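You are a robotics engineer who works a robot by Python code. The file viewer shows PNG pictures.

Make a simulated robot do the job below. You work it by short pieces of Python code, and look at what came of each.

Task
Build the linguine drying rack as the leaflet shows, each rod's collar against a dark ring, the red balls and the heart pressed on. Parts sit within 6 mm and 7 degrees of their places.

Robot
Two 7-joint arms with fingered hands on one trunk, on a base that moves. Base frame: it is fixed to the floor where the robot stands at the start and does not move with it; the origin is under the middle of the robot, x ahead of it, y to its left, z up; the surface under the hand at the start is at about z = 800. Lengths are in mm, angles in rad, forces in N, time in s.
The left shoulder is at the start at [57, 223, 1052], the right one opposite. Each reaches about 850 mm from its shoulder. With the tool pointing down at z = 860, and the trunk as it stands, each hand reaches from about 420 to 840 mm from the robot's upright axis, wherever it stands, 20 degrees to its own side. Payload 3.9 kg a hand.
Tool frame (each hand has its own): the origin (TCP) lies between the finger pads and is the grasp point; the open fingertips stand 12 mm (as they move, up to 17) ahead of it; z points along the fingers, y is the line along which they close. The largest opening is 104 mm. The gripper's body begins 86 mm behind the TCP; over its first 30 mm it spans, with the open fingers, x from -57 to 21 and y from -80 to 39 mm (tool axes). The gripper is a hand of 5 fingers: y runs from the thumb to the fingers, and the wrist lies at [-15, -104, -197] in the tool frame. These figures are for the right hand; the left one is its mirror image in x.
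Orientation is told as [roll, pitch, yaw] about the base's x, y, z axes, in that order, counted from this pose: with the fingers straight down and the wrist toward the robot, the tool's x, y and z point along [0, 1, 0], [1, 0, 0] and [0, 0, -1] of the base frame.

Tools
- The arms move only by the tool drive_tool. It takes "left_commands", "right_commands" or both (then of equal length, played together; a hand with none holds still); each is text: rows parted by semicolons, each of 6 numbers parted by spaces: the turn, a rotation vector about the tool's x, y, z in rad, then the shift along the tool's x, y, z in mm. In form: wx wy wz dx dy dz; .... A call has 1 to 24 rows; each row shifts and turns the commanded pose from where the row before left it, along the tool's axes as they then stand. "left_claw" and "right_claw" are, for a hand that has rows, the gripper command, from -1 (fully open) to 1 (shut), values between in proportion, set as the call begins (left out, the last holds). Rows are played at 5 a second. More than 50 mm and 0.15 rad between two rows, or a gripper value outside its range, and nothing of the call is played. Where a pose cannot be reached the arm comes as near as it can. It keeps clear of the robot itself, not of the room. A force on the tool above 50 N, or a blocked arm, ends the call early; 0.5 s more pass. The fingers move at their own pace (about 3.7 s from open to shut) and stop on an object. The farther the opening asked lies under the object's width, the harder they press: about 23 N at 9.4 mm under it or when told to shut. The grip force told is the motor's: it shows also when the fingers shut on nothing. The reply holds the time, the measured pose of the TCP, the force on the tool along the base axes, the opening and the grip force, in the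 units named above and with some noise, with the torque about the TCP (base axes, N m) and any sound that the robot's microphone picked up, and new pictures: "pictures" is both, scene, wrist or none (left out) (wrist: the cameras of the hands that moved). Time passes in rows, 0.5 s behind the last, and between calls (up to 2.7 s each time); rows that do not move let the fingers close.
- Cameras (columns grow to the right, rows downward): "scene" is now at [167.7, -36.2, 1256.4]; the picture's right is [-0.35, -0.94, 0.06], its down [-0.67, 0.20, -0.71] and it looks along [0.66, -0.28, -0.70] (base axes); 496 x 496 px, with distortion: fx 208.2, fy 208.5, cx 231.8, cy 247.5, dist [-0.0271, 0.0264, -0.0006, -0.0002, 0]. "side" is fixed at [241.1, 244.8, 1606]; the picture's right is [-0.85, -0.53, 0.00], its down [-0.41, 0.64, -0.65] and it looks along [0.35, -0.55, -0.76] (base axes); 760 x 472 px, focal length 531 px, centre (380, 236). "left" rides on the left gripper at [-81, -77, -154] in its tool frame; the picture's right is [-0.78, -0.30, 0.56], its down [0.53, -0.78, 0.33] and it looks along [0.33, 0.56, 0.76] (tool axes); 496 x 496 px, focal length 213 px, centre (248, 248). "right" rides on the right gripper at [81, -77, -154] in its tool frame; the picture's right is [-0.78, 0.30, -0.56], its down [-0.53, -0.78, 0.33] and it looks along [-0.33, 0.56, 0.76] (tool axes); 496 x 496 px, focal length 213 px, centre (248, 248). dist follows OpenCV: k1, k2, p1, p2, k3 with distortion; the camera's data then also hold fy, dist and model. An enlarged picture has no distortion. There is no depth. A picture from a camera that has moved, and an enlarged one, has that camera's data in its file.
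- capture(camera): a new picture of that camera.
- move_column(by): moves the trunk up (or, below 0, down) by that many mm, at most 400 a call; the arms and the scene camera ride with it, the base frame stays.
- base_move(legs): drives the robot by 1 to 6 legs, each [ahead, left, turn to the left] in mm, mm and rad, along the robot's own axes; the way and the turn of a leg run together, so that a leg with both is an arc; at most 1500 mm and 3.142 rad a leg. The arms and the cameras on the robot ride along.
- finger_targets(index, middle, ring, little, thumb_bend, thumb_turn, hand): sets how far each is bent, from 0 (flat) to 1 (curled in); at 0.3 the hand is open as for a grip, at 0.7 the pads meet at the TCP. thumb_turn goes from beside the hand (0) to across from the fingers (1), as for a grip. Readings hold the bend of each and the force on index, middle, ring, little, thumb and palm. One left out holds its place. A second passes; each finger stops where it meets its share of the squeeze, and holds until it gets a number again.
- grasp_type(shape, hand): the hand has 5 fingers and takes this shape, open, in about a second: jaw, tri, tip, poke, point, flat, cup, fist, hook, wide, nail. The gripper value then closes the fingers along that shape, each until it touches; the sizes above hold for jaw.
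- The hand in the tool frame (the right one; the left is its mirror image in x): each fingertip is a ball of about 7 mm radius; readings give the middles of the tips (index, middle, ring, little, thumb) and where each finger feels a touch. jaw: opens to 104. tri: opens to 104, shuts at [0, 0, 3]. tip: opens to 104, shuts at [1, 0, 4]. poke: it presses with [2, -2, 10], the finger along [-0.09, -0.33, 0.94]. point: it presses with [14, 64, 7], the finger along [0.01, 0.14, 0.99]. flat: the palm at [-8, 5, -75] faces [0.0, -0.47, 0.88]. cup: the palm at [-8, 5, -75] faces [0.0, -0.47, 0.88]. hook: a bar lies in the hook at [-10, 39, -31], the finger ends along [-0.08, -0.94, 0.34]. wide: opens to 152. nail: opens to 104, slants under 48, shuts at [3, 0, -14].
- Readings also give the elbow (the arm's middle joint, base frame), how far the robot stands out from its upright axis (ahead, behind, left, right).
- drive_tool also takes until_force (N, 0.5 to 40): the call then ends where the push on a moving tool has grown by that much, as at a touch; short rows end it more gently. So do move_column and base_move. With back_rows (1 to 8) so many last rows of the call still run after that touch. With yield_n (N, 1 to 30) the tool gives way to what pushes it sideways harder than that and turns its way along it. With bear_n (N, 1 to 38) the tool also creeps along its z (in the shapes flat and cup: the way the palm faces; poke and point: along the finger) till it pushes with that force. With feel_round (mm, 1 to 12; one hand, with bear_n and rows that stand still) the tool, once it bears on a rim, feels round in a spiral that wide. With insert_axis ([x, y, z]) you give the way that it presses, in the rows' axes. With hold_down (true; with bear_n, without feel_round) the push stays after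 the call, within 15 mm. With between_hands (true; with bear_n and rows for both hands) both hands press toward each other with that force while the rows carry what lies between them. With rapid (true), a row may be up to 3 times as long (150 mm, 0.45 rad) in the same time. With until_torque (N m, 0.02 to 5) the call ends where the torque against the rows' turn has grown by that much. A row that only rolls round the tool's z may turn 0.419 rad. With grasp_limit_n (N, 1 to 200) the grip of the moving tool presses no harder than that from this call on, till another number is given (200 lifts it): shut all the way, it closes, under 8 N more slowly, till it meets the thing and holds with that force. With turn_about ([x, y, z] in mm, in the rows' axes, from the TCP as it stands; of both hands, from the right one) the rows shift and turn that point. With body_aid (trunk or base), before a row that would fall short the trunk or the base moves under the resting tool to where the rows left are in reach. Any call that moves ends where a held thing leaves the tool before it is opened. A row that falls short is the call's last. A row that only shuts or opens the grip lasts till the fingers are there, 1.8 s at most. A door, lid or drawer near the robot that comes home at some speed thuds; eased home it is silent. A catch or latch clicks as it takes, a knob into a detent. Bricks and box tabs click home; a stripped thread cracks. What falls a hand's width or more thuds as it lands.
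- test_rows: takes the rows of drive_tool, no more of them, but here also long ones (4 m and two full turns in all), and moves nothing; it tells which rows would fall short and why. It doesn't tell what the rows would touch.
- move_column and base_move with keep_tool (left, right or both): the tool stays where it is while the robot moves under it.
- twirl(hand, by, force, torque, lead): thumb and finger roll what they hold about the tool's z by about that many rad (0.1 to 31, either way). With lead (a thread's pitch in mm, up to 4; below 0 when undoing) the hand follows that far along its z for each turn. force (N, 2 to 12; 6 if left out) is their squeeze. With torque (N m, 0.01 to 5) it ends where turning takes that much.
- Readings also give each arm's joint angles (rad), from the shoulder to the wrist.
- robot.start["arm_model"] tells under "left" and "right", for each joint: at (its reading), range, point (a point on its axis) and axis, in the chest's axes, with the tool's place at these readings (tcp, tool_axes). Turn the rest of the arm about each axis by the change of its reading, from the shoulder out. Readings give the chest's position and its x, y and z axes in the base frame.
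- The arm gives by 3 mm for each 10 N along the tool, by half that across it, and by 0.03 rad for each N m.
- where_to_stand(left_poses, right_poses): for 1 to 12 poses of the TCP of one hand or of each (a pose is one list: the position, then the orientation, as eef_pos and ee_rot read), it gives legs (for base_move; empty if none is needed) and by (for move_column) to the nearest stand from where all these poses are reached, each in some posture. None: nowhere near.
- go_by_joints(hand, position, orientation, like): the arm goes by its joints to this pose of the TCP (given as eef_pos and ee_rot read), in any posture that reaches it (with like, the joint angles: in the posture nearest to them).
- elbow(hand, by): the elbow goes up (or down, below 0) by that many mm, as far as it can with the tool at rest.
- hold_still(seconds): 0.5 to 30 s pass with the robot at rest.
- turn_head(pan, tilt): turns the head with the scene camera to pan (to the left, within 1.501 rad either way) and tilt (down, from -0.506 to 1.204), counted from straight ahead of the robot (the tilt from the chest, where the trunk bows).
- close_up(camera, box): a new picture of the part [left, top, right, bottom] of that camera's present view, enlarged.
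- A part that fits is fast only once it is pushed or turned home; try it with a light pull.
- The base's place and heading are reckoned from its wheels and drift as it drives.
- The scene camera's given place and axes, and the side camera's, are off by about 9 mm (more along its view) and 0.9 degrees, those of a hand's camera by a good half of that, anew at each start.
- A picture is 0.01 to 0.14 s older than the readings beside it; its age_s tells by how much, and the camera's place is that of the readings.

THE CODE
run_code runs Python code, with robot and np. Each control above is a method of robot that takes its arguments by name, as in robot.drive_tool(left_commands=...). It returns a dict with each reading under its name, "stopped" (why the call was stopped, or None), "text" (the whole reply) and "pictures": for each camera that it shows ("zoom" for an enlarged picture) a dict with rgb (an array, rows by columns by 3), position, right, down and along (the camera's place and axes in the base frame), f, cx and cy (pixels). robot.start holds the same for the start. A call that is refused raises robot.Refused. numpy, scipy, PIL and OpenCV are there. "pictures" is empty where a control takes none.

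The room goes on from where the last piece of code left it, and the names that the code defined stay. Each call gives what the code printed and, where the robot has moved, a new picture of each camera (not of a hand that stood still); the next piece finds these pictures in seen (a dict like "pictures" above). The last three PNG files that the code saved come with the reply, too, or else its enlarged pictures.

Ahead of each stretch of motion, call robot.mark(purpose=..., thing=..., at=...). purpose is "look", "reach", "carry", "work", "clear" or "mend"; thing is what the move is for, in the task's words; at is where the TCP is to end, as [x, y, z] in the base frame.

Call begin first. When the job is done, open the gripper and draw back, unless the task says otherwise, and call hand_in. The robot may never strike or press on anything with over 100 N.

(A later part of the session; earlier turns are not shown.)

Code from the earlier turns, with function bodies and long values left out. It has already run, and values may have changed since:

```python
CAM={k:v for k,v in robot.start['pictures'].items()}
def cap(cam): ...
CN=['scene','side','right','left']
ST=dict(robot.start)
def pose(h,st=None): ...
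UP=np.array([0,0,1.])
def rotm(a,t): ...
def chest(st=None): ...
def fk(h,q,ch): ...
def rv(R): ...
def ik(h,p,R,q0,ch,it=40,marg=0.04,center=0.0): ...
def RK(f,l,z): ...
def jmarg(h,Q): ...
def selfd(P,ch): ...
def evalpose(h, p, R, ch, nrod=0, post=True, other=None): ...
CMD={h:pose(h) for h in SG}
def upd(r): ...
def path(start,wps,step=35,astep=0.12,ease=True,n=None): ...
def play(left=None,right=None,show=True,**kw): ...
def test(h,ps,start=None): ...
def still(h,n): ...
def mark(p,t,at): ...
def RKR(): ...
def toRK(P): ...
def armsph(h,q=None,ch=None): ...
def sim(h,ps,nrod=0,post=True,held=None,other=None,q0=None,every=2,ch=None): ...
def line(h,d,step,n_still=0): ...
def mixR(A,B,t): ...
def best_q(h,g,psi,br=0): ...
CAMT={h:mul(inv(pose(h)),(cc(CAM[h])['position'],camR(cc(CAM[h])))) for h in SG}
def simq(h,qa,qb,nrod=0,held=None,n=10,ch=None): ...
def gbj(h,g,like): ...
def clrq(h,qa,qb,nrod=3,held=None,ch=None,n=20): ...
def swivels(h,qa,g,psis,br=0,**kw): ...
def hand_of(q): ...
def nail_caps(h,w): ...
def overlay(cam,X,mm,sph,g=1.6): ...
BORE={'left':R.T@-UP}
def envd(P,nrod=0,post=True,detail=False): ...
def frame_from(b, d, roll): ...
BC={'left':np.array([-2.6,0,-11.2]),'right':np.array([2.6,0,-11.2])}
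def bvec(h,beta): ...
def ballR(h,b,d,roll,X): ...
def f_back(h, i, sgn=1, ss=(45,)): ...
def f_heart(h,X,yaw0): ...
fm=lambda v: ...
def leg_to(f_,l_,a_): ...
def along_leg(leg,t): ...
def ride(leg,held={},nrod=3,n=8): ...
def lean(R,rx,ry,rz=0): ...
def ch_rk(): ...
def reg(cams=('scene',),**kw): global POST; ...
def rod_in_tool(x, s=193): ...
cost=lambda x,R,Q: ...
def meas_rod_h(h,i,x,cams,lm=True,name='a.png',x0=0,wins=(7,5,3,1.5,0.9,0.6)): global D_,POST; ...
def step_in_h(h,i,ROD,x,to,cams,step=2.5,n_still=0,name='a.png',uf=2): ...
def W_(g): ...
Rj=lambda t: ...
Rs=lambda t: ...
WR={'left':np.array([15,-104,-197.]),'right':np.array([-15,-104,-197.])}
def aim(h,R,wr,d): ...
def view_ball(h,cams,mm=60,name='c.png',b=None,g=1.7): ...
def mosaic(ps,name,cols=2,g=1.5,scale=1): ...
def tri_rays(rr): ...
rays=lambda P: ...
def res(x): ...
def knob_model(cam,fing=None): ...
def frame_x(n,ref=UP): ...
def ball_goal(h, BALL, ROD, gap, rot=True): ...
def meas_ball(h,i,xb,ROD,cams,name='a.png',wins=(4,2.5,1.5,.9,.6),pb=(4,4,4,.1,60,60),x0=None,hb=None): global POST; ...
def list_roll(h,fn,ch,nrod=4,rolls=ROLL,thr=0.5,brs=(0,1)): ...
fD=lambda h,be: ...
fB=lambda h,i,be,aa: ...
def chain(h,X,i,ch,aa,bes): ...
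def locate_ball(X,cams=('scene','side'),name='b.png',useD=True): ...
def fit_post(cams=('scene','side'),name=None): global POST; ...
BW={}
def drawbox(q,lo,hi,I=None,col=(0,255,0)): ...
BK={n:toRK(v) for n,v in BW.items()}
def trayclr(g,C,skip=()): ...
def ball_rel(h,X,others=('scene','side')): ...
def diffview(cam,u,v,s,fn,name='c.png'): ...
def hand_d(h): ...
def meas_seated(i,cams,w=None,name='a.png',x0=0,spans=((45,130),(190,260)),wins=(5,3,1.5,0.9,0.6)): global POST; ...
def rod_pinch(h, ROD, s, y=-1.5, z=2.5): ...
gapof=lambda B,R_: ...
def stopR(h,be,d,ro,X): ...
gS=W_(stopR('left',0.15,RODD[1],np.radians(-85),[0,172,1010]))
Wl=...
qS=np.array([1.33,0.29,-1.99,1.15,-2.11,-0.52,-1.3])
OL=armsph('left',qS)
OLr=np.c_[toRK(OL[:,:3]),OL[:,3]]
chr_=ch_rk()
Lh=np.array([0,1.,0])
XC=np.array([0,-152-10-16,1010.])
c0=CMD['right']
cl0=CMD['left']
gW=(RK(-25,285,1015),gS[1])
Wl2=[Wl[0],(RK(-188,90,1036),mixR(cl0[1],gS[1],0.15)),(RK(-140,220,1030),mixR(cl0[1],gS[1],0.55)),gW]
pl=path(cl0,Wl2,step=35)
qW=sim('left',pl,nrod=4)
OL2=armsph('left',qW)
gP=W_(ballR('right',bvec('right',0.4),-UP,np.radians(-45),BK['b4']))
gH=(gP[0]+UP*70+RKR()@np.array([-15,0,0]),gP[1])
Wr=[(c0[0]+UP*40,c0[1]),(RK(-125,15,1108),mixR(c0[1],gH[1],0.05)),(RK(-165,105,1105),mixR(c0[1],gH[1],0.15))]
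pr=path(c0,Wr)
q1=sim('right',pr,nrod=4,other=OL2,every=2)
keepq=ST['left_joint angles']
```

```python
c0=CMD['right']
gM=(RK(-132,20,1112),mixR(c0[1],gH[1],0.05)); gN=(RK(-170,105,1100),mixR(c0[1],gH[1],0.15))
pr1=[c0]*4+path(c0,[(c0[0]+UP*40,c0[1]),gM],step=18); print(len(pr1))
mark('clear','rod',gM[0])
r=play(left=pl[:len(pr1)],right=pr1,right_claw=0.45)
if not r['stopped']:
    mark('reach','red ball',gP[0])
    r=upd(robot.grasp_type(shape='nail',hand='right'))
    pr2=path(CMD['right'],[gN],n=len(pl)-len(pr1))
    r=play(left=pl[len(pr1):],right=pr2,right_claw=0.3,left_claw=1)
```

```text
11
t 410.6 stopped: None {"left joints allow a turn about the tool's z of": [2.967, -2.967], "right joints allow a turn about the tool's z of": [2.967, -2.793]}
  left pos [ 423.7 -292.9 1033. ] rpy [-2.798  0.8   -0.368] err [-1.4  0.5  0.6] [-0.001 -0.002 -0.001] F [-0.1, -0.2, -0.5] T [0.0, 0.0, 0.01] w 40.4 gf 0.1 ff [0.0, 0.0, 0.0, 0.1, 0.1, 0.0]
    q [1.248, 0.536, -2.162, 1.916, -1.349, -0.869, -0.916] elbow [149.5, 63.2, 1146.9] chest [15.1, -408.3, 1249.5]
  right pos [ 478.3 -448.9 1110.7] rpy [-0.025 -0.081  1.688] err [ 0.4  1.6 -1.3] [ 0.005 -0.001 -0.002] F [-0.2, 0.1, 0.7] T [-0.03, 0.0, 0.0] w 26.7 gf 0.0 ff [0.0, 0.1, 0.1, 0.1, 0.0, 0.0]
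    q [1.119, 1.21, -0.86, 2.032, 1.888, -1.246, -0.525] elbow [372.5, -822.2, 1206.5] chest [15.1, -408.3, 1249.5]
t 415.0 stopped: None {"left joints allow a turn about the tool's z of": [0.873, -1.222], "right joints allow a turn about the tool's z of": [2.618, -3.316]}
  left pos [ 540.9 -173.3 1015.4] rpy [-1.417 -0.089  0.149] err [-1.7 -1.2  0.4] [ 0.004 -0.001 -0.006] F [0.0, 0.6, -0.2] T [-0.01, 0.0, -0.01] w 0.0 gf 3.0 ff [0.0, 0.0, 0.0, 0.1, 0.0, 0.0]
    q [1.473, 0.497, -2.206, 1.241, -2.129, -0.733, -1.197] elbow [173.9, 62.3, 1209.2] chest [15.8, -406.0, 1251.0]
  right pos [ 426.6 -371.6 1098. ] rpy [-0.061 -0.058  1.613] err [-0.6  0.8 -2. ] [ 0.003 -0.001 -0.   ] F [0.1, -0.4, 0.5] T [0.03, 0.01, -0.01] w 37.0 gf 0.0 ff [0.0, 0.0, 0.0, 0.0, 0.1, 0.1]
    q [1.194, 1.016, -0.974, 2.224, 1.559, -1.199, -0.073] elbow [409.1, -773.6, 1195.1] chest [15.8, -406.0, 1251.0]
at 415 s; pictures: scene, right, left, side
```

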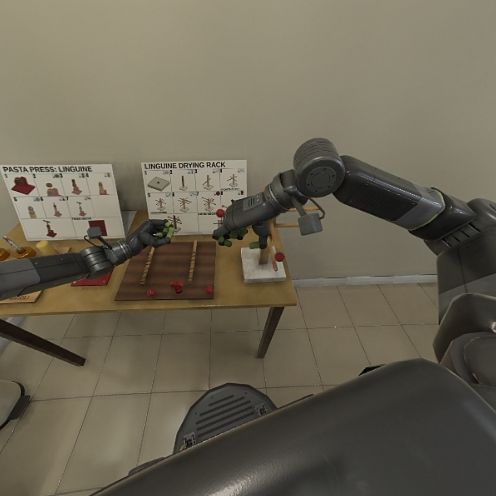

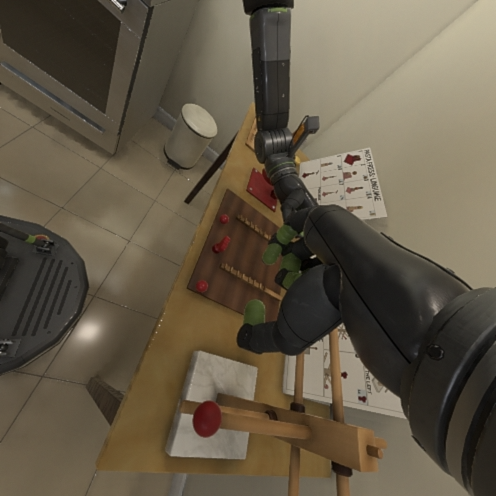

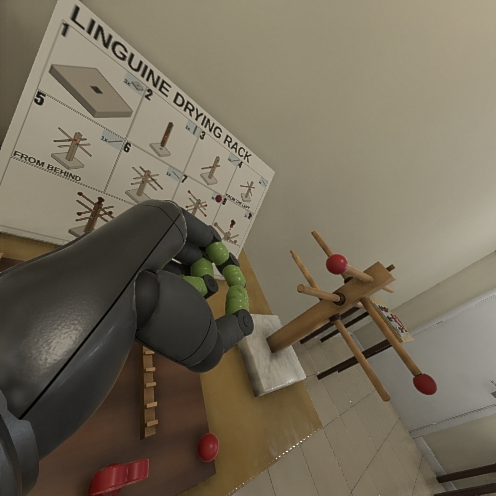

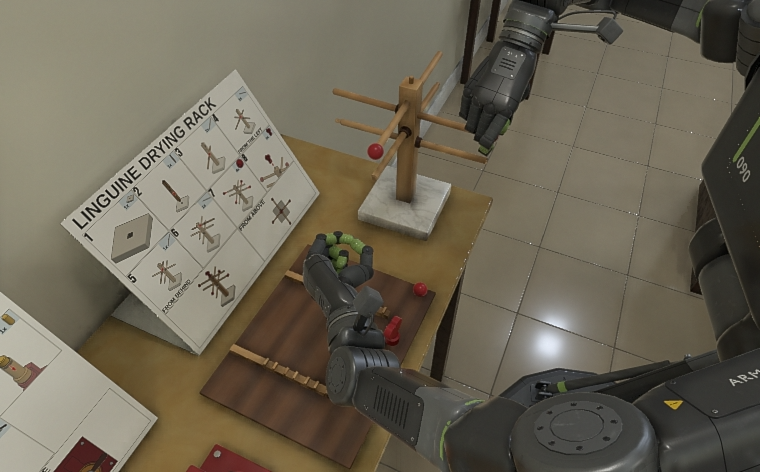

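```python
gH=(gP[0]+UP*35,gP[1]); q1=np.array(ST['right_joint angles']); qH=best_q('right',gH,30); print(qH.round(2))
simq('right',q1,qH,nrod=4)
C_=nail_caps('right',37)
for t in np.linspace(0.6,1,6):
    p,R=fk('right',q1+(qH-q1)*t,chest())[:2]; print(round(t,2),trayclr((toRK(p),RKR().T@R),C_))
```

```text
[ 0.38  0.25 -0.82  1.82 -0.09 -1.37  0.21]
0.0 [-172.  107. 1100.] [(93, 'rod3', 10), (99, 'self', 0), (121, 'rod4', 9)]
0.1 [-149.  120. 1075.] [(88, 'rod3', 14), (93, 'rod4', 9), (99, 'self', 0)]
0.2 [-129.  134. 1050.] [(69, 'rod4', 13), (87, 'rod3', 14), (89, 'rod2', 9)]
0.3 [-112.  146. 1025.] [(49, 'rod4', 13), (63, 'rod2', 9), (88, 'rod3', 15)]
0.4 [-99. 158. 998.] [(42, 'rod4', 13), (44, 'rod2', 9), (80, 'rod3', 5)]
0.5 [-89. 169. 972.] [(38, 'rod2', 13), (43, 'rod4', 17), (55, 'rod3', 5)]
0.6 [-84. 177. 945.] [(36, 'rod3', 4), (39, 'rod2', 13), (48, 'rod4', 17)]
0.7 [-82. 184. 919.] [(27, 'rod3', 4), (48, 'rod2', 17), (64, 'rod4', 17)]
0.8 [-84. 189. 893.] [(37, 'rod3', 4), (44, 'tray', 6), (58, 'rod2', 17)]
0.9 [-91. 192. 869.] [(19, 'tray', 6), (42, 'heart', 11), (54, 'table', 6)]
1.0 [-102.  194.  845.] [(-3, 'tray', 6), (31, 'table', 6), (32, 'heart', 11)]
0.6 [(116, 'heart'), (123, 'rod1'), (124, 'b4'), (138, 'cr2')]
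0.68 [(96, 'heart'), (102, 'b4'), (116, 'cr2'), (117, 'rod1')]
0.76 [(77, 'heart'), (81, 'b4'), (95, 'cr2'), (102, 'tray')]
0.84 [(60, 'b4'), (60, 'heart'), (75, 'cr2'), (81, 'tray')]
0.92 [(41, 'b4'), (46, 'heart'), (56, 'cr2'), (61, 'tray')]
1.0 [(26, 'b4'), (33, 'heart'), (39, 'cr2'), (43, 'tray')]
at 415 s; pictures: none, as the robot has not moved
```

```python
gH=(gP[0]+UP*42+RKR()@np.array([-14,0,0]),gP[1]); qH=best_q('right',gH,20); print(qH.round(2),clrq('right',q1,qH,nrod=4))
mark('reach','red ball',gP[0])
r=gbj('right',gH,qH)
y=ball_rel('right',BW['b4'],others=('scene','left'))
```

```text
[ 0.28  0.16 -0.71  1.87 -0.17 -1.39  0.08] [(3, 'tray', 6), (33, 'heart', 11), (35, 'rod3', 4)]
t 417.8 stopped: None {}
  right pos [ 467.2 -276.3  851.3] rpy [-0.399 -0.002  0.941] err [0.3 0.6 0.1] [ 0.002 -0.     0.   ] F [0.5, 1.3, -0.2] T [0.0, 0.02, 0.03] w 37.0 gf 0.0 ff [0.0, 0.0, 0.0, 0.0, 0.1, 0.1]
    q [0.325, 0.215, -0.785, 1.881, -0.129, -1.405, 0.162] elbow [268.7, -602.7, 945.1] chest [16.6, -405.5, 1250.4]
ball in tool: by size [12.7  9.8 29. ] 73 by height [14.5  7.5 24.5] by fixed cameras [ 5.9  8.6 28.1]
at 418 s; pictures: scene, right, side, b.png
```

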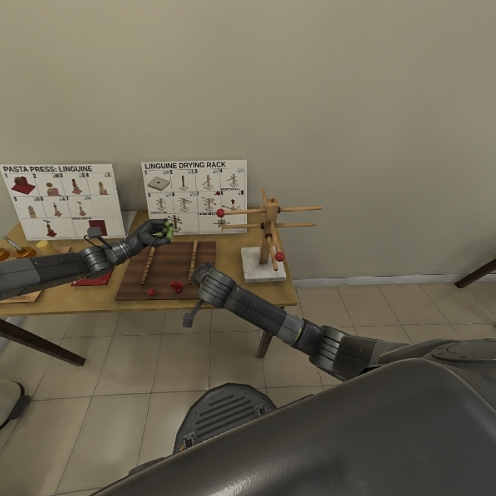

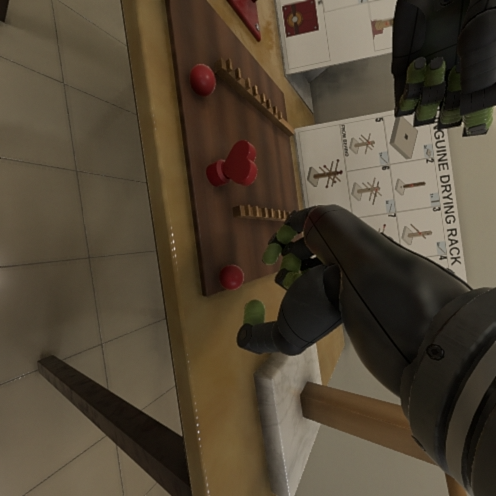

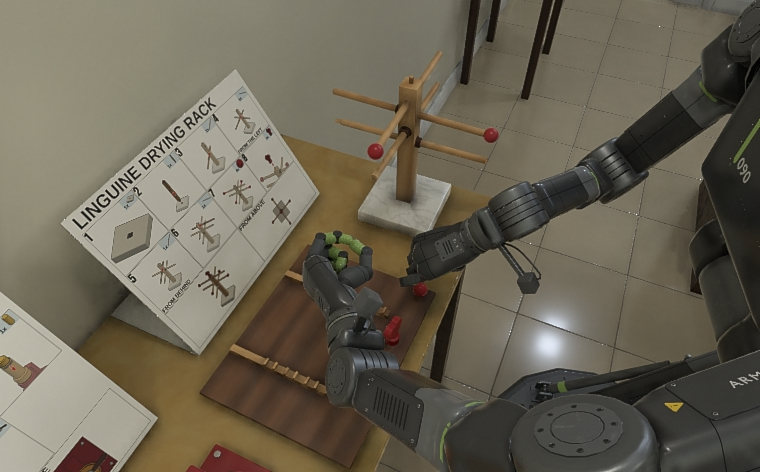

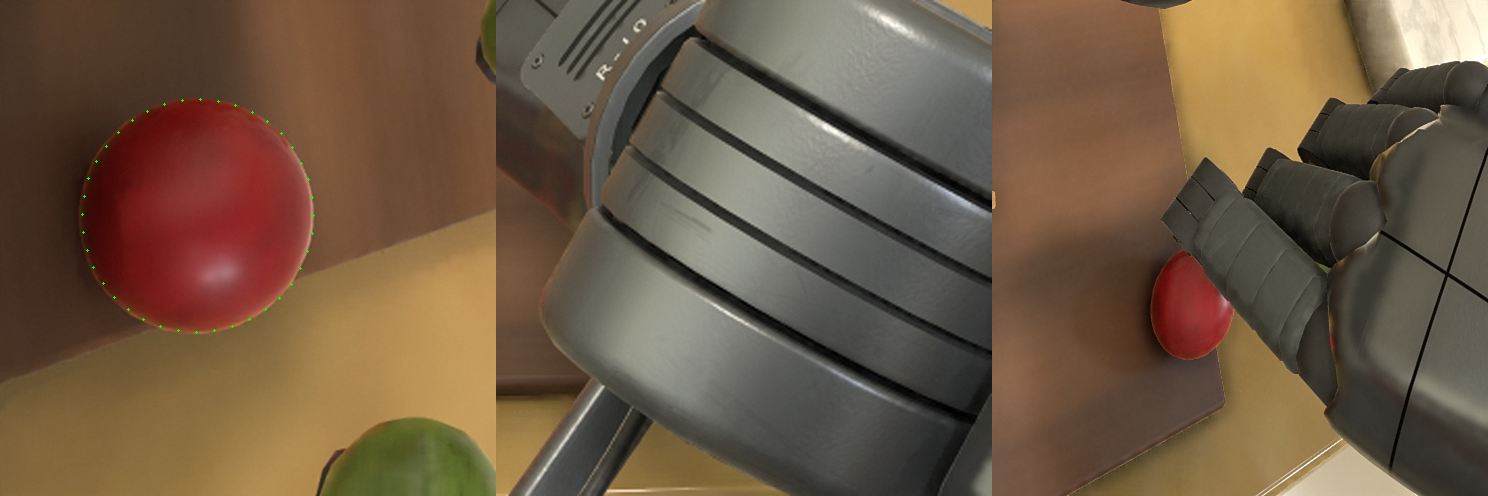

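```python
for c_ in CN: cap(c_)
H=hand_of(CAM['right']); tips=np.array(ST['right_fingertips'])
Yb=H[0]+H[1]@y
sph=[(H[0]+H[1]@tips[k],7) for k in (0,4)]+[(Yb,13)]
mosaic([overlay(c_,(Yb+H[0])/2,130,sph+([(BW['b4'],13)] if c_!='right' else []),g=1.4) for c_ in ('right','left','side')],'a.png',cols=3,g=1)
print(H[0]-pose('right')[0], rv(H[1]@pose('right')[1].T))
```

```text
[-1.804  1.412 -4.272] [ 0. -0. -0.]
at 418 s; pictures: a.png
```

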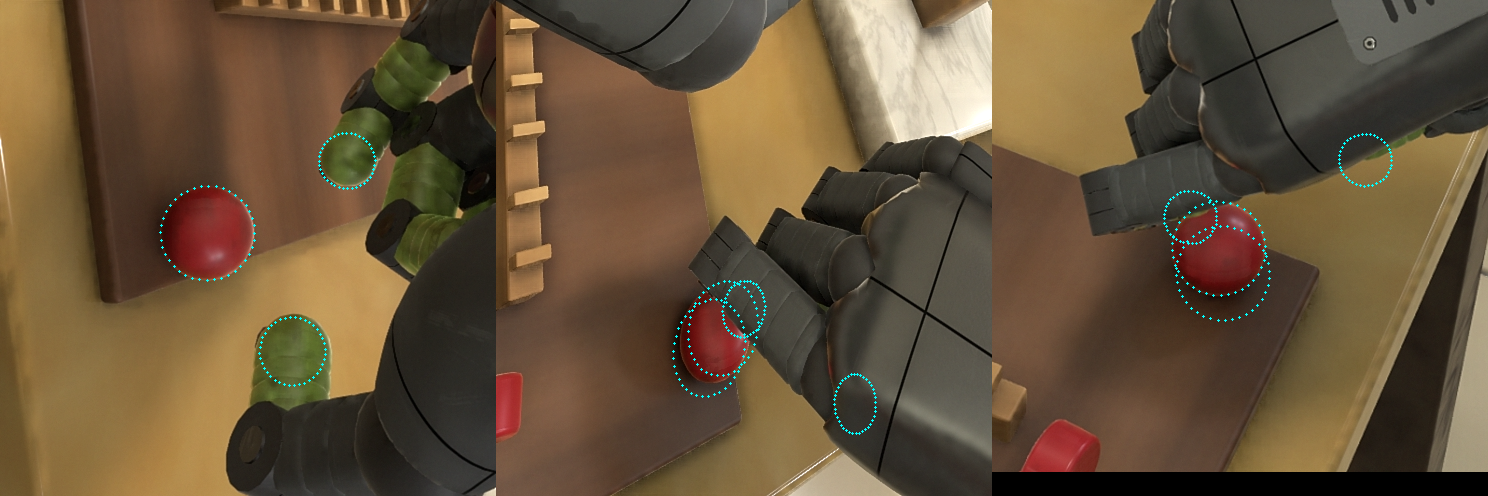

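```python
p,R=pose('right'); tgt=p+R@(y-np.array([2.5,-0.5,-11.5]))+(CMD['right'][0]-p)
c0=CMD['right']
ps=path(c0,[(tgt+UP*24,c0[1]),(tgt+UP*2,c0[1])],step=10)
r=play(right=ps,until_force=4)
y=ball_rel('right',Yb,others=('left','side'))
```

```text
t 420.8 stopped: None {"right joints allow a turn about the tool's z of": [0.873, -2.094]}
  right pos [ 478.6 -273.7  812.9] rpy [-0.399  0.     0.941] err [ 0.4 -1.4  0.9] [0.001 0.001 0.   ] F [-0.6, -0.4, -0.4] T [0.04, -0.04, -0.04] w 37.0 gf 0.1 ff [0.0, 0.0, 0.0, 0.1, 0.0, 0.0]
    q [0.311, 0.213, -0.791, 1.754, -0.147, -1.274, 0.185] elbow [264.8, -601.5, 942.7] chest [16.7, -405.5, 1250.3]
ball in tool: by size [ 4.4  0.9 -9.5] 56 by height [  5.1   0.3 -10.7] by fixed cameras [  4.2  -0.7 -10.3]
at 421 s; pictures: scene, right, side, b.png
```

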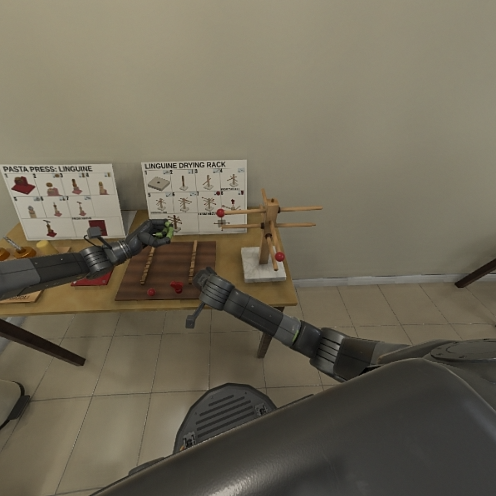

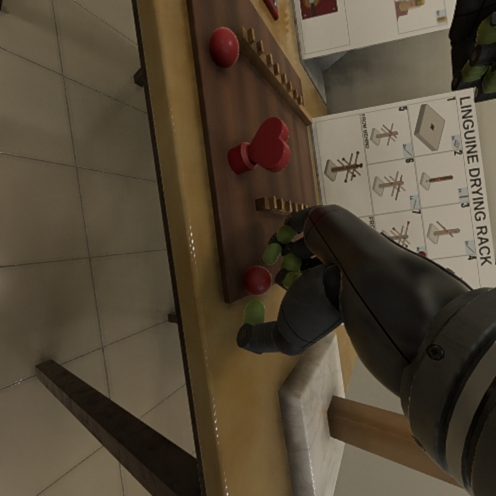

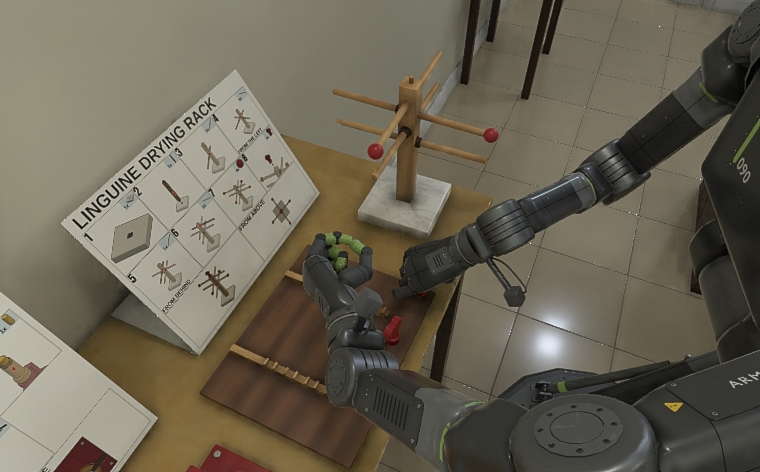

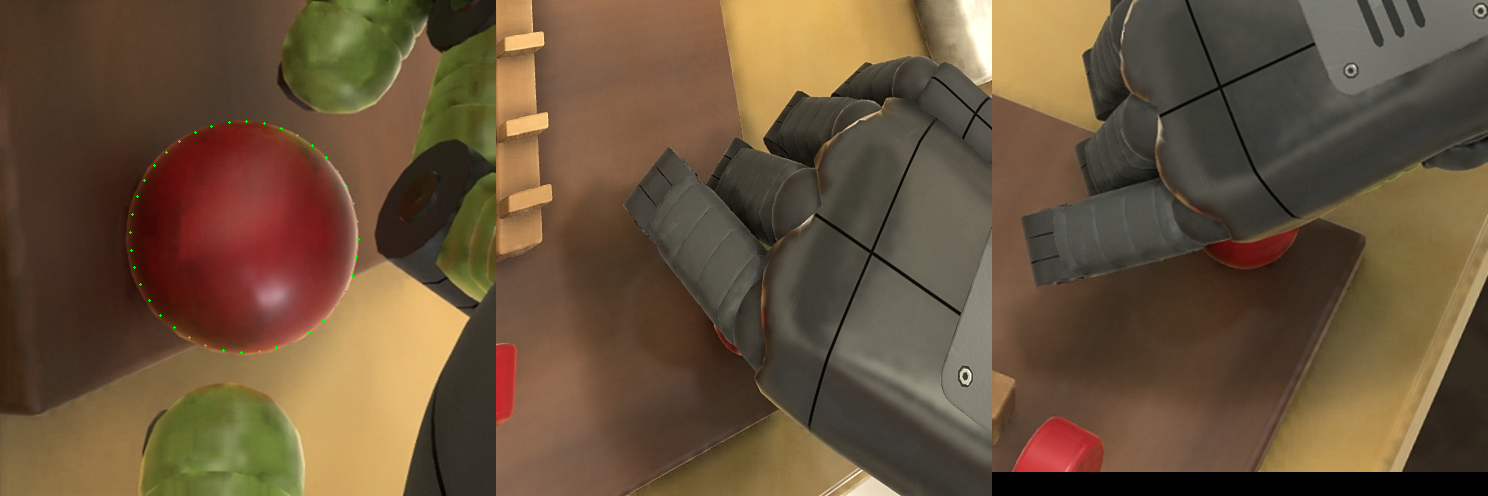

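```python
R=CMD['right'][1]
r=play(right=line('right',R@np.array([2.1,0.8,1.2]),3,7),right_claw=1,grasp_limit_n=7)
print(ST['right_fingertips'])
if ST['right_grip_force']<6: r=play(right=still('right',3))
mark('carry','red ball',RK(0,-165,1010))
r=play(right=line('right',UP*22,8))
H=hand_of(cap('right') or CAM['right']) if False else None
cap('right'); H=hand_of(CAM['right'])
y=ball_rel('right',H[0]+H[1]@BC['right'],others=('left','side')); print(ST['right_fingertips'])
```

```text
t 422.8 stopped: None {'left_mean force': [0.15, -0.12, -0.22], 'right_mean force': [-0.22, -0.17, 1.32], 'right_touch': [[0.6, 12.6, -8.3], None, None, None, [1.3, -12.2, -11.7]], "right joints allow a turn about the tool's z of": [0.873, -2.094]}
  right pos [ 477.9 -271.   811.4] rpy [-0.399  0.     0.941] err [ 0.5 -0.2  1.4] [0.001 0.001 0.   ] F [-0.2, 0.5, 3.6] T [-0.02, 0.02, 0.01] w 20.3 gf 7.1 ff [7.0, 0.0, 0.0, 0.0, 7.9, 0.1]
    q [0.311, 0.208, -0.792, 1.749, -0.15, -1.271, 0.187] elbow [263.2, -599.9, 946.6] chest [16.2, -405.6, 1250.3]
[[2.5, 17.4, -12.5], [-9.5, -4.2, -55.6], [-25.0, -7.0, -63.2], [-35.5, -5.9, -69.1], [3.1, -18.2, -14.8]]
t 423.8 stopped: None {'right_touch': [[0.3, 11.2, -8.4], None, None, None, [1.5, -12.9, -8.7]], "right joints allow a turn about the tool's z of": [0.873, -2.269]}
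  right pos [ 478.9 -271.1  832.5] rpy [-0.399  0.     0.941] err [ 1.5 -0.3  0.5] [0.001 0.001 0.   ] F [0.3, -1.0, 0.3] T [0.01, -0.01, 0.01] w 19.8 gf 6.7 ff [6.2, 0.0, 0.1, 0.0, 6.8, 0.0]
    q [0.33, 0.204, -0.782, 1.798, -0.131, -1.333, 0.164] elbow [268.3, -596.4, 945.8] chest [16.6, -405.4, 1250.3]
ball in tool: by size [ 2.4 -1.1 -8.7] 62 by height [  4.4  -3.1 -12.3] by fixed cameras [  2.5  -0.5 -11.5]
[[3.0, 16.9, -13.4], [-9.1, -1.4, -59.5], [-24.9, -4.6, -65.2], [-37.1, -6.5, -70.6], [1.8, -18.9, -14.8]]
at 424 s; pictures: scene, right, side, b.png
```

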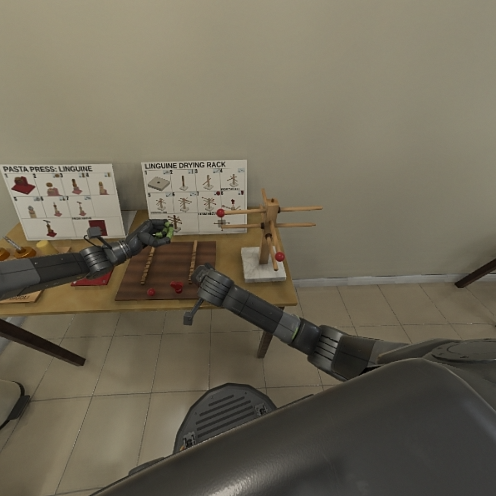

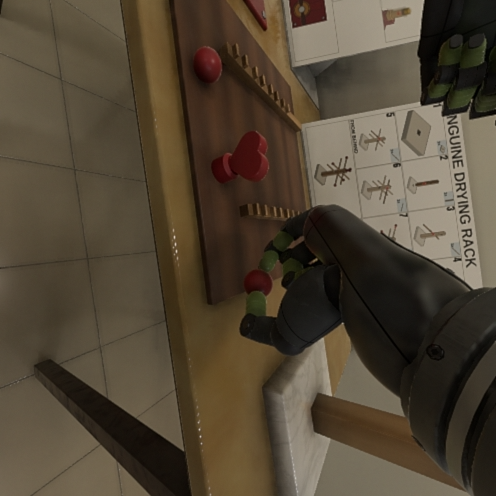

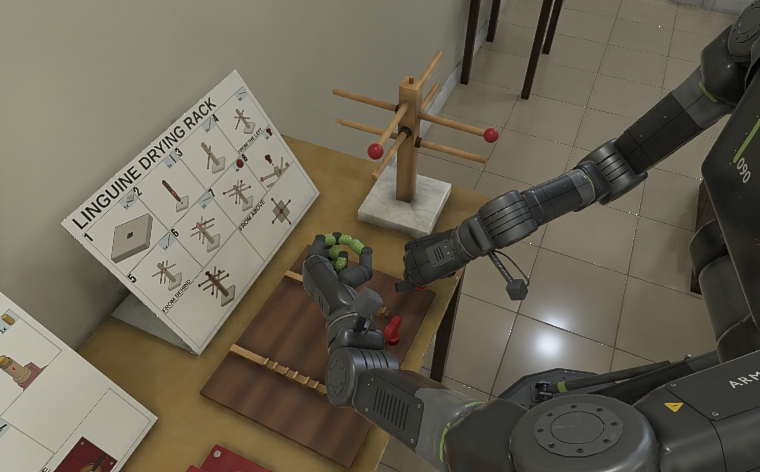

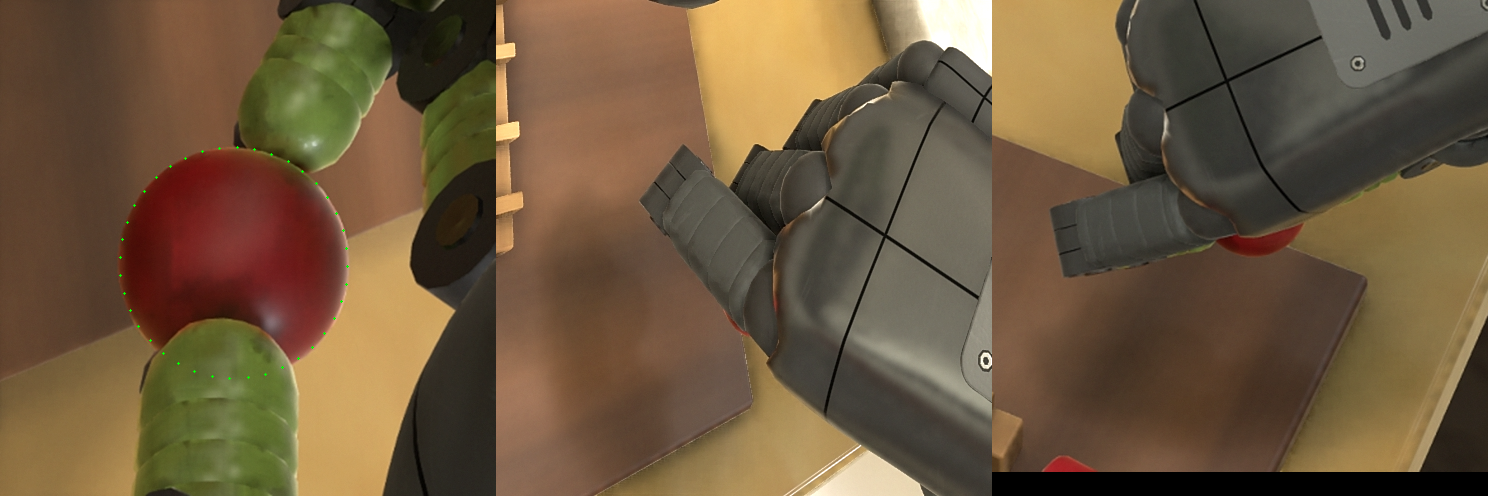

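```python
BK.pop('b4',None)
BC['right']=np.array([2.2,-1.0,-9.2]); b_=bvec('right',0.4)+np.array([0,0.14,0]); BORE['right']=b_/np.linalg.norm(b_)
ROD2=meas_seated(1,('side','scene','left'))
c0=CMD['right']
gC=W_(ballR('right',BORE['right'],Lh,np.radians(70),np.array([0,-152-10-20,1010.])))
def bp(f,l,z,t): R=mixR(c0[1],gC[1],t); return RK(f,l,z)-R@BC['right'],R
print(np.degrees(np.linalg.norm(rv(gC[1]@c0[1].T))))
Wr=[bp(-118,170,868,0.15),bp(-140,90,875,0.55),bp(-145,-20,880,0.85),bp(-125,-130,915,0.97),bp(-55,-205,985,1),bp(-3,-198,1009,1),gC]
pr=path(c0,Wr,step=28,astep=0.1); print(len(pr)); qC=sim('right',pr,nrod=4,every=1)
```

```text
rod 2 depth 166.55 tip [  -2.8 -151.8 1009.3] dir [ 0.023  1.    -0.004] {'left': [3.2, 1.4, 1.2, 7.5, -5.7, -5.9]}
88.70072341918805
27
0 [-107.  191.  839.] [ 0.31  0.23 -0.75  1.84 -0.09 -1.32  0.17] m0.63  [(-9, 'tray', 6), (25, 'table', 6), (35, 'heart', 11)]
1 [-110.  179.  853.] [ 0.27  0.28 -0.69  1.93 -0.01 -1.3   0.19] m0.59  [(5, 'tray', 6), (39, 'table', 10), (52, 'heart', 11)]
2 [-114.  167.  860.] [ 0.23  0.33 -0.63  1.99  0.08 -1.26  0.21] m0.52  [(15, 'tray', 6), (45, 'table', 10), (56, 'rod3', 21)]
3 [-118.  156.  862.] [ 0.18  0.38 -0.57  2.03  0.16 -1.18  0.24] m0.49  [(24, 'tray', 6), (35, 'rod3', 21), (46, 'table', 10)]
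4 [-123.  145.  863.] [ 0.12  0.43 -0.51  2.06  0.25 -1.1   0.26] m0.46  [(18, 'rod3', 21), (34, 'tray', 6), (38, 'rod1', 20)]
5 [-127.  134.  864.] [ 0.06  0.48 -0.45  2.07  0.34 -1.01  0.28] m0.44  [(8, 'rod3', 21), (21, 'rod1', 20), (43, 'tray', 6)]
6 [-130.  123.  864.] [ 0.01  0.53 -0.4   2.08  0.44 -0.91  0.29] m0.43  [(7, 'rod1', 20), (7, 'rod3', 21), (42, 'base', 9)]
7 [-134.  111.  865.] [-0.05  0.58 -0.35  2.08  0.55 -0.8   0.29] m0.44  [(0, 'rod1', 19), (15, 'rod3', 21), (37, 'base', 9)]
8 [-137.   97.  866.] [-0.11  0.64 -0.31  2.06  0.68 -0.69  0.27] m0.45  [(-2, 'rod1', 19), (28, 'rod3', 20), (36, 'base', 9)]
9 [-139.   82.  867.] [-0.16  0.71 -0.28  2.04  0.85 -0.55  0.24] m0.48  [(5, 'rod1', 18), (36, 'base', 9), (44, 'rod3', 20)]
10 [-141.   63.  868.] [-0.2   0.82 -0.3   2.    1.07 -0.39  0.16] m0.51  [(11, 'rod1', 16), (36, 'base', 9), (49, 'table', 8)]
11 [-142.   42.  869.] [-0.18  1.01 -0.43  1.95  1.59 -0.14 -0.16] m0.56  [(13, 'rod1', 16), (36, 'base', 9), (49, 'table', 8)]
12 [-143.   17.  871.] [-0.33  0.89 -0.19  1.89  2.05 -0.32 -0.64] m0.63  [(32, 'rod1', 16), (36, 'base', 9), (47, 'table', 9)]
13 [-143.  -10.  873.] [-0.41  0.79 -0.01  1.81  2.17 -0.5  -0.74] m0.70  [(36, 'base', 13), (46, 'table', 9), (53, 'rod1', 11)]
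14 [-142.  -37.  877.] [-0.43  0.74  0.09  1.75  2.24 -0.64 -0.78] m0.62  [(37, 'base', 9), (48, 'table', 9), (64, 'rod1', 11)]
15 [-139.  -63.  884.] [-0.44  0.72  0.17  1.69  2.29 -0.74 -0.78] m0.57  [(41, 'base', 9), (53, 'table', 9), (74, 'leg', 9)]
16 [-134.  -88.  893.] [-0.44  0.72  0.24  1.63  2.32 -0.83 -0.77] m0.54  [(54, 'base', 8), (61, 'table', 9), (87, 'leg', 9)]
17 [-127. -112.  904.] [-0.43  0.73  0.3   1.58  2.34 -0.91 -0.75] m0.52  [(70, 'base', 8), (77, 'table', 9), (99, 'self', 0)]
18 [-118. -134.  916.] [-0.4   0.75  0.34  1.52  2.35 -0.98 -0.71] m0.51  [(89, 'rod2', 11), (90, 'base', 8), (96, 'table', 8)]
19 [-106. -154.  931.] [-0.36  0.77  0.37  1.47  2.35 -1.04 -0.68] m0.51  [(73, 'rod2', 11), (99, 'self', 0), (112, 'base', 8)]
20 [ -93. -172.  946.] [-0.32  0.8   0.4   1.41  2.35 -1.09 -0.64] m0.51  [(60, 'rod2', 11), (99, 'self', 0), (101, 'rod4', 11)]
21 [ -77. -187.  962.] [-0.25  0.83  0.4   1.35  2.34 -1.13 -0.6 ] m0.52  [(51, 'rod2', 11), (88, 'rod4', 11), (99, 'self', 0)]
22 [ -57. -197.  977.] [-0.17  0.86  0.38  1.29  2.32 -1.17 -0.56] m0.54  [(44, 'rod2', 11), (76, 'rod4', 11), (99, 'self', 0)]
23 [ -33. -198.  990.] [-0.05  0.88  0.34  1.22  2.29 -1.19 -0.53] m0.57  [(26, 'rod2', 6), (65, 'rod4', 11), (99, 'self', 0)]
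24 [  -8. -195. 1001.] [ 0.07  0.88  0.28  1.15  2.25 -1.2  -0.51] m0.61  [(14, 'rod2', 6), (57, 'rod4', 6), (99, 'self', 0)]
25 [   0. -182. 1004.] [ 0.1   0.87  0.26  1.17  2.22 -1.18 -0.48] m0.65  [(4, 'rod2', 6), (48, 'rod4', 6), (99, 'self', 0)]
26 [   2. -174. 1005.] [ 0.11  0.85  0.26  1.19  2.19 -1.17 -0.46] m0.67  [(-1, 'rod2', 6), (43, 'rod4', 11), (99, 'self', 0)]
at 424 s; pictures: a.png
```

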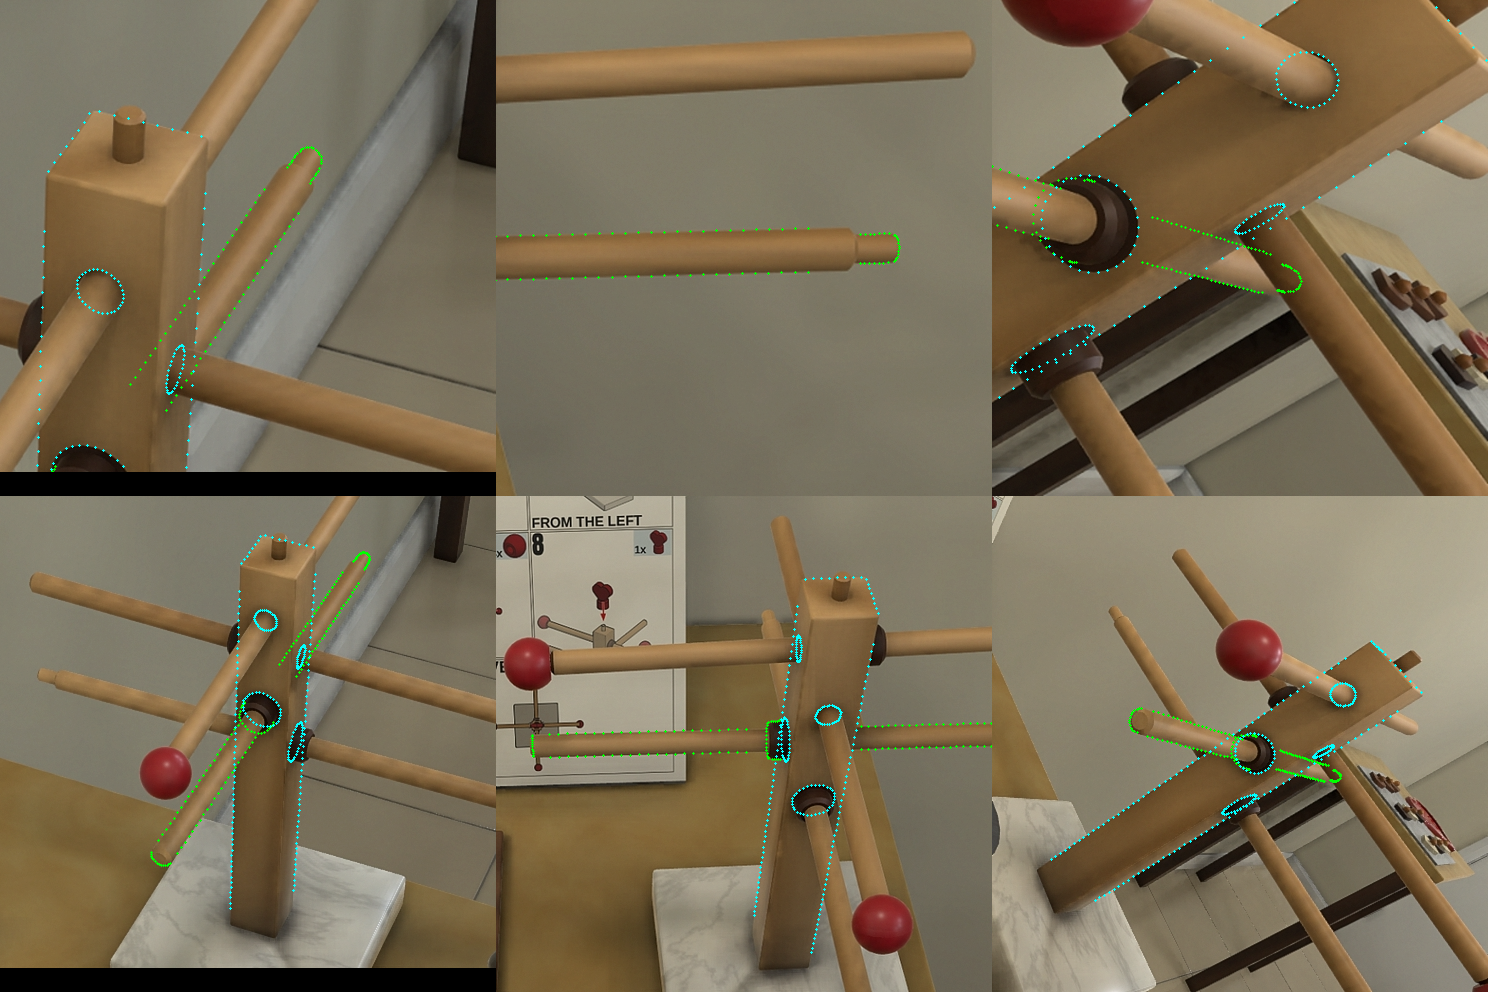

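```python
ax2=ROD2[1][:,0]
Rc=frame_from(BORE['right'],ax2,np.radians(70)); gC=(ROD2[0]-ax2*(10+20)-Rc@BC['right'],Rc)
Wr=[bp(-140,180,865,0.04),bp(-195,110,880,0.15),bp(-210,0,895,0.35),bp(-185,-110,925,0.6),bp(-90,-200,980,0.9),bp(-8,-200,1008,1),gC]
pr=path(c0,Wr,step=30,astep=0.1); print(len(pr)); qC=sim('right',pr,nrod=4,every=1)
```

```text
23
0 [-114.  192.  841.] [ 0.31  0.22 -0.78  1.86 -0.12 -1.36  0.17] m0.62  [(-7, 'tray', 6), (27, 'table', 6), (34, 'heart', 11)]
1 [-134.  178.  857.] [ 0.26  0.26 -0.75  1.98 -0.1  -1.4   0.18] m0.53  [(8, 'tray', 6), (43, 'table', 6), (52, 'heart', 11)]
2 [-155.  160.  863.] [ 0.19  0.32 -0.73  2.1  -0.08 -1.4   0.21] m0.42  [(30, 'tray', 6), (49, 'table', 10), (77, 'heart', 11)]
3 [-175.  139.  867.] [ 0.11  0.39 -0.69  2.2  -0.06 -1.38  0.24] m0.31  [(54, 'table', 6), (57, 'tray', 6), (79, 'self', 4)]
4 [-189.  115.  871.] [ 0.02  0.48 -0.63  2.29  0.   -1.32  0.28] m0.23  [(60, 'table', 6), (69, 'rod1', 19), (76, 'rod3', 19)]
5 [-194.   87.  875.] [-0.07  0.59 -0.53  2.34  0.1  -1.21  0.32] m0.17  [(44, 'rod1', 17), (57, 'rod3', 19), (66, 'table', 6)]
6 [-199.   58.  878.] [-0.18  0.71 -0.41  2.38  0.22 -1.08  0.36] m0.13  [(18, 'rod1', 17), (48, 'rod3', 19), (70, 'table', 7)]
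7 [-203.   30.  882.] [-0.32  0.84 -0.28  2.39  0.33 -0.9   0.41] m0.12  [(7, 'rod1', 17), (46, 'rod3', 17), (73, 'self', 22)]
8 [-207.    2.  886.] [-0.5   0.96 -0.12  2.38  0.45 -0.7   0.46] m0.14  [(24, 'rod1', 17), (54, 'rod3', 17), (78, 'table', 8)]
9 [-207.  -26.  892.] [-0.71  1.08  0.07  2.34  0.58 -0.47  0.49] m0.18  [(43, 'rod1', 16), (61, 'rod3', 16), (82, 'table', 8)]
10 [-202.  -54.  899.] [-0.97  1.21  0.27  2.27  0.75 -0.23  0.49] m0.18  [(48, 'rod1', 11), (76, 'rod3', 16), (87, 'table', 8)]
11 [-194.  -80.  907.] [-1.1   1.18  0.44  2.18  1.75 -0.18 -0.43] m0.06  [(63, 'rod1', 11), (92, 'table', 8), (98, 'rod3', 16)]
12 [-184. -103.  915.] [-0.93  0.98  0.48  2.08  1.96 -0.46 -0.64] m0.22  [(82, 'rod1', 11), (99, 'self', 0), (100, 'table', 8)]
13 [-172. -124.  925.] [-0.84  0.91  0.52  1.98  2.07 -0.63 -0.7 ] m0.31  [(99, 'self', 0), (104, 'rod1', 11), (111, 'table', 10)]
14 [-157. -145.  936.] [-0.75  0.88  0.55  1.86  2.16 -0.77 -0.71] m0.40  [(99, 'self', 0), (110, 'rod2', 12), (124, 'rod1', 6)]
15 [-139. -165.  947.] [-0.66  0.87  0.55  1.75  2.23 -0.88 -0.7 ] m0.49  [(93, 'rod2', 12), (99, 'self', 0), (124, 'rod4', 11)]
16 [-118. -181.  959.] [-0.55  0.89  0.53  1.63  2.28 -0.97 -0.67] m0.58  [(78, 'rod2', 12), (99, 'self', 0), (106, 'rod4', 11)]
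17 [ -94. -192.  971.] [-0.43  0.9   0.49  1.51  2.32 -1.03 -0.64] m0.54  [(63, 'rod2', 11), (90, 'rod4', 11), (99, 'self', 0)]
18 [ -68. -196.  982.] [-0.29  0.91  0.42  1.4   2.34 -1.07 -0.59] m0.53  [(48, 'rod2', 11), (74, 'rod4', 11), (99, 'self', 0)]
19 [ -40. -197.  991.] [-0.15  0.92  0.34  1.3   2.33 -1.1  -0.56] m0.53  [(30, 'rod2', 6), (63, 'rod4', 11), (99, 'self', 0)]
20 [ -13. -196. 1000.] [-0.    0.92  0.27  1.2   2.31 -1.13 -0.53] m0.55  [(15, 'rod2', 6), (58, 'rod4', 6), (99, 'self', 0)]
21 [  -3. -183. 1004.] [ 0.04  0.9   0.25  1.21  2.28 -1.11 -0.49] m0.59  [(3, 'rod2', 6), (48, 'rod4', 11), (99, 'self', 0)]
22 [  -1. -174. 1004.] [ 0.05  0.88  0.25  1.24  2.25 -1.1  -0.47] m0.62  [(-3, 'rod2', 6), (42, 'rod4', 11), (99, 'self', 0)]
at 424 s; pictures: none, as the robot has not moved
```

```python
def simscore(h,ps,q0,nrod=4,other=None,ch=None,skip0=2,skip1=4,held=None,ign=()):
    q=np.array(q0); ch=ch or chest(); other=armsph('left' if h=='right' else 'right') if other is None else other
    cl_=999;jm=9;w6=9;dq=0;who=None
    for i,(p,R) in enumerate(ps):
        qn,e=ik(h,p,R,q,ch,center=0.15); dq=max(dq,np.abs(qn-q).max()); q=qn
        if e>0.01: return -9,None
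        jm=min(jm,jmarg(h,q)); w6=min(w6,abs(q[5]))
        if i<skip0 or i>=len(ps)-skip1: continue
        S=armsph(h,q,ch)
        if held is not None: S=np.r_[S,np.c_[p+held[:,:3]@R.T,held[:,3]]]
        D={k:(v-S[:,3]).min() for k,v in envd(toRK(S[:,:3]),nrod,True,True).items() if k not in ign}
        D['other']=((np.linalg.norm(S[:,None,:3]-other[:,:3],axis=-1)-other[:,3]).min(1)-S[:,3]).min(); D['self']=(selfd(S[1:,:3],ch)-S[1:,3]).min()
        k=min(D,key=D.get)
        if D[k]<cl_: cl_=D[k];who=(i,k)
    return min(cl_/40,jm/0.15,w6/0.35,0.35/dq),(int(cl_),who,round(jm,2),round(w6,2),round(dq,2),len(ps))
import time; t0=time.time(); rng=np.random.default_rng(1)
def mk(x):
    def b2(f,l,z,t,ro):
        R=mixR(c0[1],gC[1],t)@rotm(BORE['right'],ro); return RK(f,l,z)-R@BC['right'],R
    return [bp(-140,180,865,0.05),b2(x[0],105,x[1],x[2],x[3]),b2(x[4],0,x[5],x[6],x[7]),b2(x[8],-110,x[9],x[10],x[11]),bp(-75,-198,980,0.97),bp(-8,-200,1008,1),gC]
x=np.array([-195,870,.25,0,-200,870,.6,0,-165,915,.85,0]); sg=np.array([12,10,.1,.15]*3); best=simscore('right',path(c0,mk(x),step=30,astep=0.1),ST['right_joint angles'],skip0=3); print(best)
while time.time()-t0<35:
    xn=x+sg*rng.normal(size=12)*(rng.random(12)<0.5); s_=simscore('right',path(c0,mk(xn),step=30,astep=0.1),ST['right_joint angles'],skip0=3)
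    if s_[1] and min(s_[0],1.15)-0.02*s_[1][-1]>min(best[0],1.15)-0.02*best[1][-1]: x,best=xn,s_
print(best,x.round(2)); pr=path(c0,mk(x),step=30,astep=0.1); qC=sim('right',pr,nrod=4,every=1)
```

```text
(np.float64(0.12679297697141037), (19, (7, 'rod1'), np.float64(0.22), np.float64(0.04), np.float64(0.25), 25))
(np.float64(1.1537374239980887), (46, (3, 'table'), np.float64(0.18), np.float64(0.43), np.float64(0.25), 28)) [-230.06  866.99    0.42    0.16 -230.97  874.22    0.6     0.34 -127.86  937.36    0.67    0.52]
0 [-114.  191.  842.] [ 0.31  0.22 -0.77  1.86 -0.12 -1.36  0.17] m0.63  [(-7, 'tray', 6), (27, 'table', 6), (35, 'heart', 11)]
1 [-135.  178.  857.] [ 0.25  0.27 -0.75  1.99 -0.09 -1.39  0.19] m0.52  [(9, 'tray', 6), (43, 'table', 6), (53, 'heart', 11)]
2 [-159.  163.  857.] [ 0.15  0.32 -0.71  2.1  -0.07 -1.35  0.25] m0.42  [(28, 'tray', 6), (43, 'table', 10), (76, 'heart', 11)]
3 [-179.  153.  857.] [ 0.07  0.36 -0.67  2.17 -0.05 -1.3   0.31] m0.34  [(46, 'table', 6), (49, 'tray', 6), (72, 'self', 4)]
4 [-196.  145.  858.] [-0.02  0.4  -0.62  2.23 -0.02 -1.24  0.37] m0.28  [(49, 'table', 7), (66, 'tray', 12), (71, 'self', 5)]
5 [-209.  136.  858.] [-0.1   0.43 -0.57  2.27  0.02 -1.17  0.43] m0.24  [(52, 'table', 8), (66, 'self', 5), (78, 'tray', 12)]
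6 [-219.  126.  858.] [-0.17  0.47 -0.51  2.3   0.07 -1.1   0.48] m0.21  [(53, 'table', 8), (68, 'self', 5), (76, 'rod1', 17)]
7 [-226.  114.  858.] [-0.25  0.52 -0.45  2.32  0.13 -1.02  0.54] m0.19  [(55, 'table', 8), (66, 'rod1', 17), (73, 'self', 21)]
8 [-229.   97.  858.] [-0.32  0.57 -0.37  2.33  0.22 -0.92  0.59] m0.19  [(55, 'table', 8), (56, 'rod1', 17), (73, 'self', 22)]
9 [-231.   72.  859.] [-0.4   0.66 -0.27  2.33  0.35 -0.81  0.64] m0.18  [(49, 'rod1', 17), (56, 'table', 8), (74, 'self', 22)]
10 [-232.   43.  861.] [-0.5   0.76 -0.16  2.32  0.49 -0.69  0.68] m0.20  [(51, 'rod1', 16), (57, 'table', 9), (86, 'self', 22)]
11 [-231.   13.  864.] [-0.6   0.87 -0.06  2.29  0.64 -0.58  0.71] m0.22  [(52, 'rod1', 16), (57, 'table', 9), (88, 'rod3', 16)]
12 [-224.  -14.  870.] [-0.68  0.98  0.03  2.26  0.8  -0.52  0.75] m0.25  [(57, 'table', 9), (58, 'rod1', 16), (89, 'leg', 9)]
13 [-207.  -36.  881.] [-0.71  1.1   0.1   2.22  0.96 -0.49  0.77] m0.29  [(59, 'table', 9), (62, 'rod1', 16), (88, 'leg', 9)]
14 [-187.  -54.  893.] [-0.74  1.21  0.17  2.17  1.12 -0.46  0.76] m0.34  [(64, 'rod1', 11), (66, 'table', 8), (91, 'base', 13)]
15 [-166.  -72.  905.] [-0.79  1.3   0.25  2.11  1.32 -0.43  0.68] m0.36  [(71, 'rod1', 11), (78, 'table', 8), (88, 'base', 8)]
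16 [-145.  -89.  918.] [-0.81  1.34  0.33  2.04  1.55 -0.45  0.52] m0.34  [(81, 'rod1', 11), (87, 'base', 8), (91, 'rod2', 16)]
17 [-126. -108.  930.] [-0.77  1.28  0.37  1.95  1.76 -0.53  0.29] m0.39  [(72, 'rod2', 16), (95, 'base', 8), (95, 'rod1', 6)]
18 [-115. -129.  940.] [-0.68  1.16  0.4   1.86  1.92 -0.64  0.04] m0.47  [(67, 'rod2', 16), (91, 'rod4', 16), (99, 'self', 0)]
19 [-109. -145.  946.] [-0.6   1.04  0.43  1.78  2.02 -0.75 -0.14] m0.55  [(63, 'rod2', 11), (94, 'rod4', 16), (99, 'self', 0)]
20 [-104. -159.  952.] [-0.52  0.95  0.45  1.7   2.09 -0.86 -0.28] m0.63  [(58, 'rod2', 11), (96, 'rod4', 11), (99, 'self', 0)]
21 [ -98. -172.  957.] [-0.44  0.88  0.48  1.6   2.15 -0.96 -0.4 ] m0.71  [(56, 'rod2', 11), (92, 'rod4', 11), (99, 'self', 0)]
22 [ -89. -183.  964.] [-0.36  0.83  0.49  1.5   2.2  -1.06 -0.49] m0.66  [(54, 'rod2', 11), (88, 'rod4', 11), (99, 'self', 0)]
23 [ -69. -191.  976.] [-0.23  0.81  0.46  1.38  2.24 -1.14 -0.54] m0.62  [(46, 'rod2', 11), (77, 'rod4', 11), (99, 'self', 0)]
24 [ -42. -194.  988.] [-0.11  0.83  0.41  1.29  2.23 -1.17 -0.51] m0.63  [(30, 'rod2', 6), (63, 'rod4', 11), (99, 'self', 0)]
25 [ -14. -195.  999.] [ 0.02  0.85  0.34  1.21  2.21 -1.18 -0.48] m0.65  [(14, 'rod2', 6), (58, 'rod4', 11), (99, 'self', 0)]
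26 [  -3. -183. 1004.] [ 0.07  0.84  0.31  1.21  2.17 -1.16 -0.45] m0.69  [(3, 'rod2', 6), (48, 'rod4', 11), (99, 'self', 0)]
27 [  -1. -174. 1004.] [ 0.07  0.82  0.31  1.24  2.15 -1.15 -0.43] m0.71  [(-3, 'rod2', 6), (42, 'rod4', 11), (99, 'self', 0)]
at 424 s; pictures: none, as the robot has not moved
```

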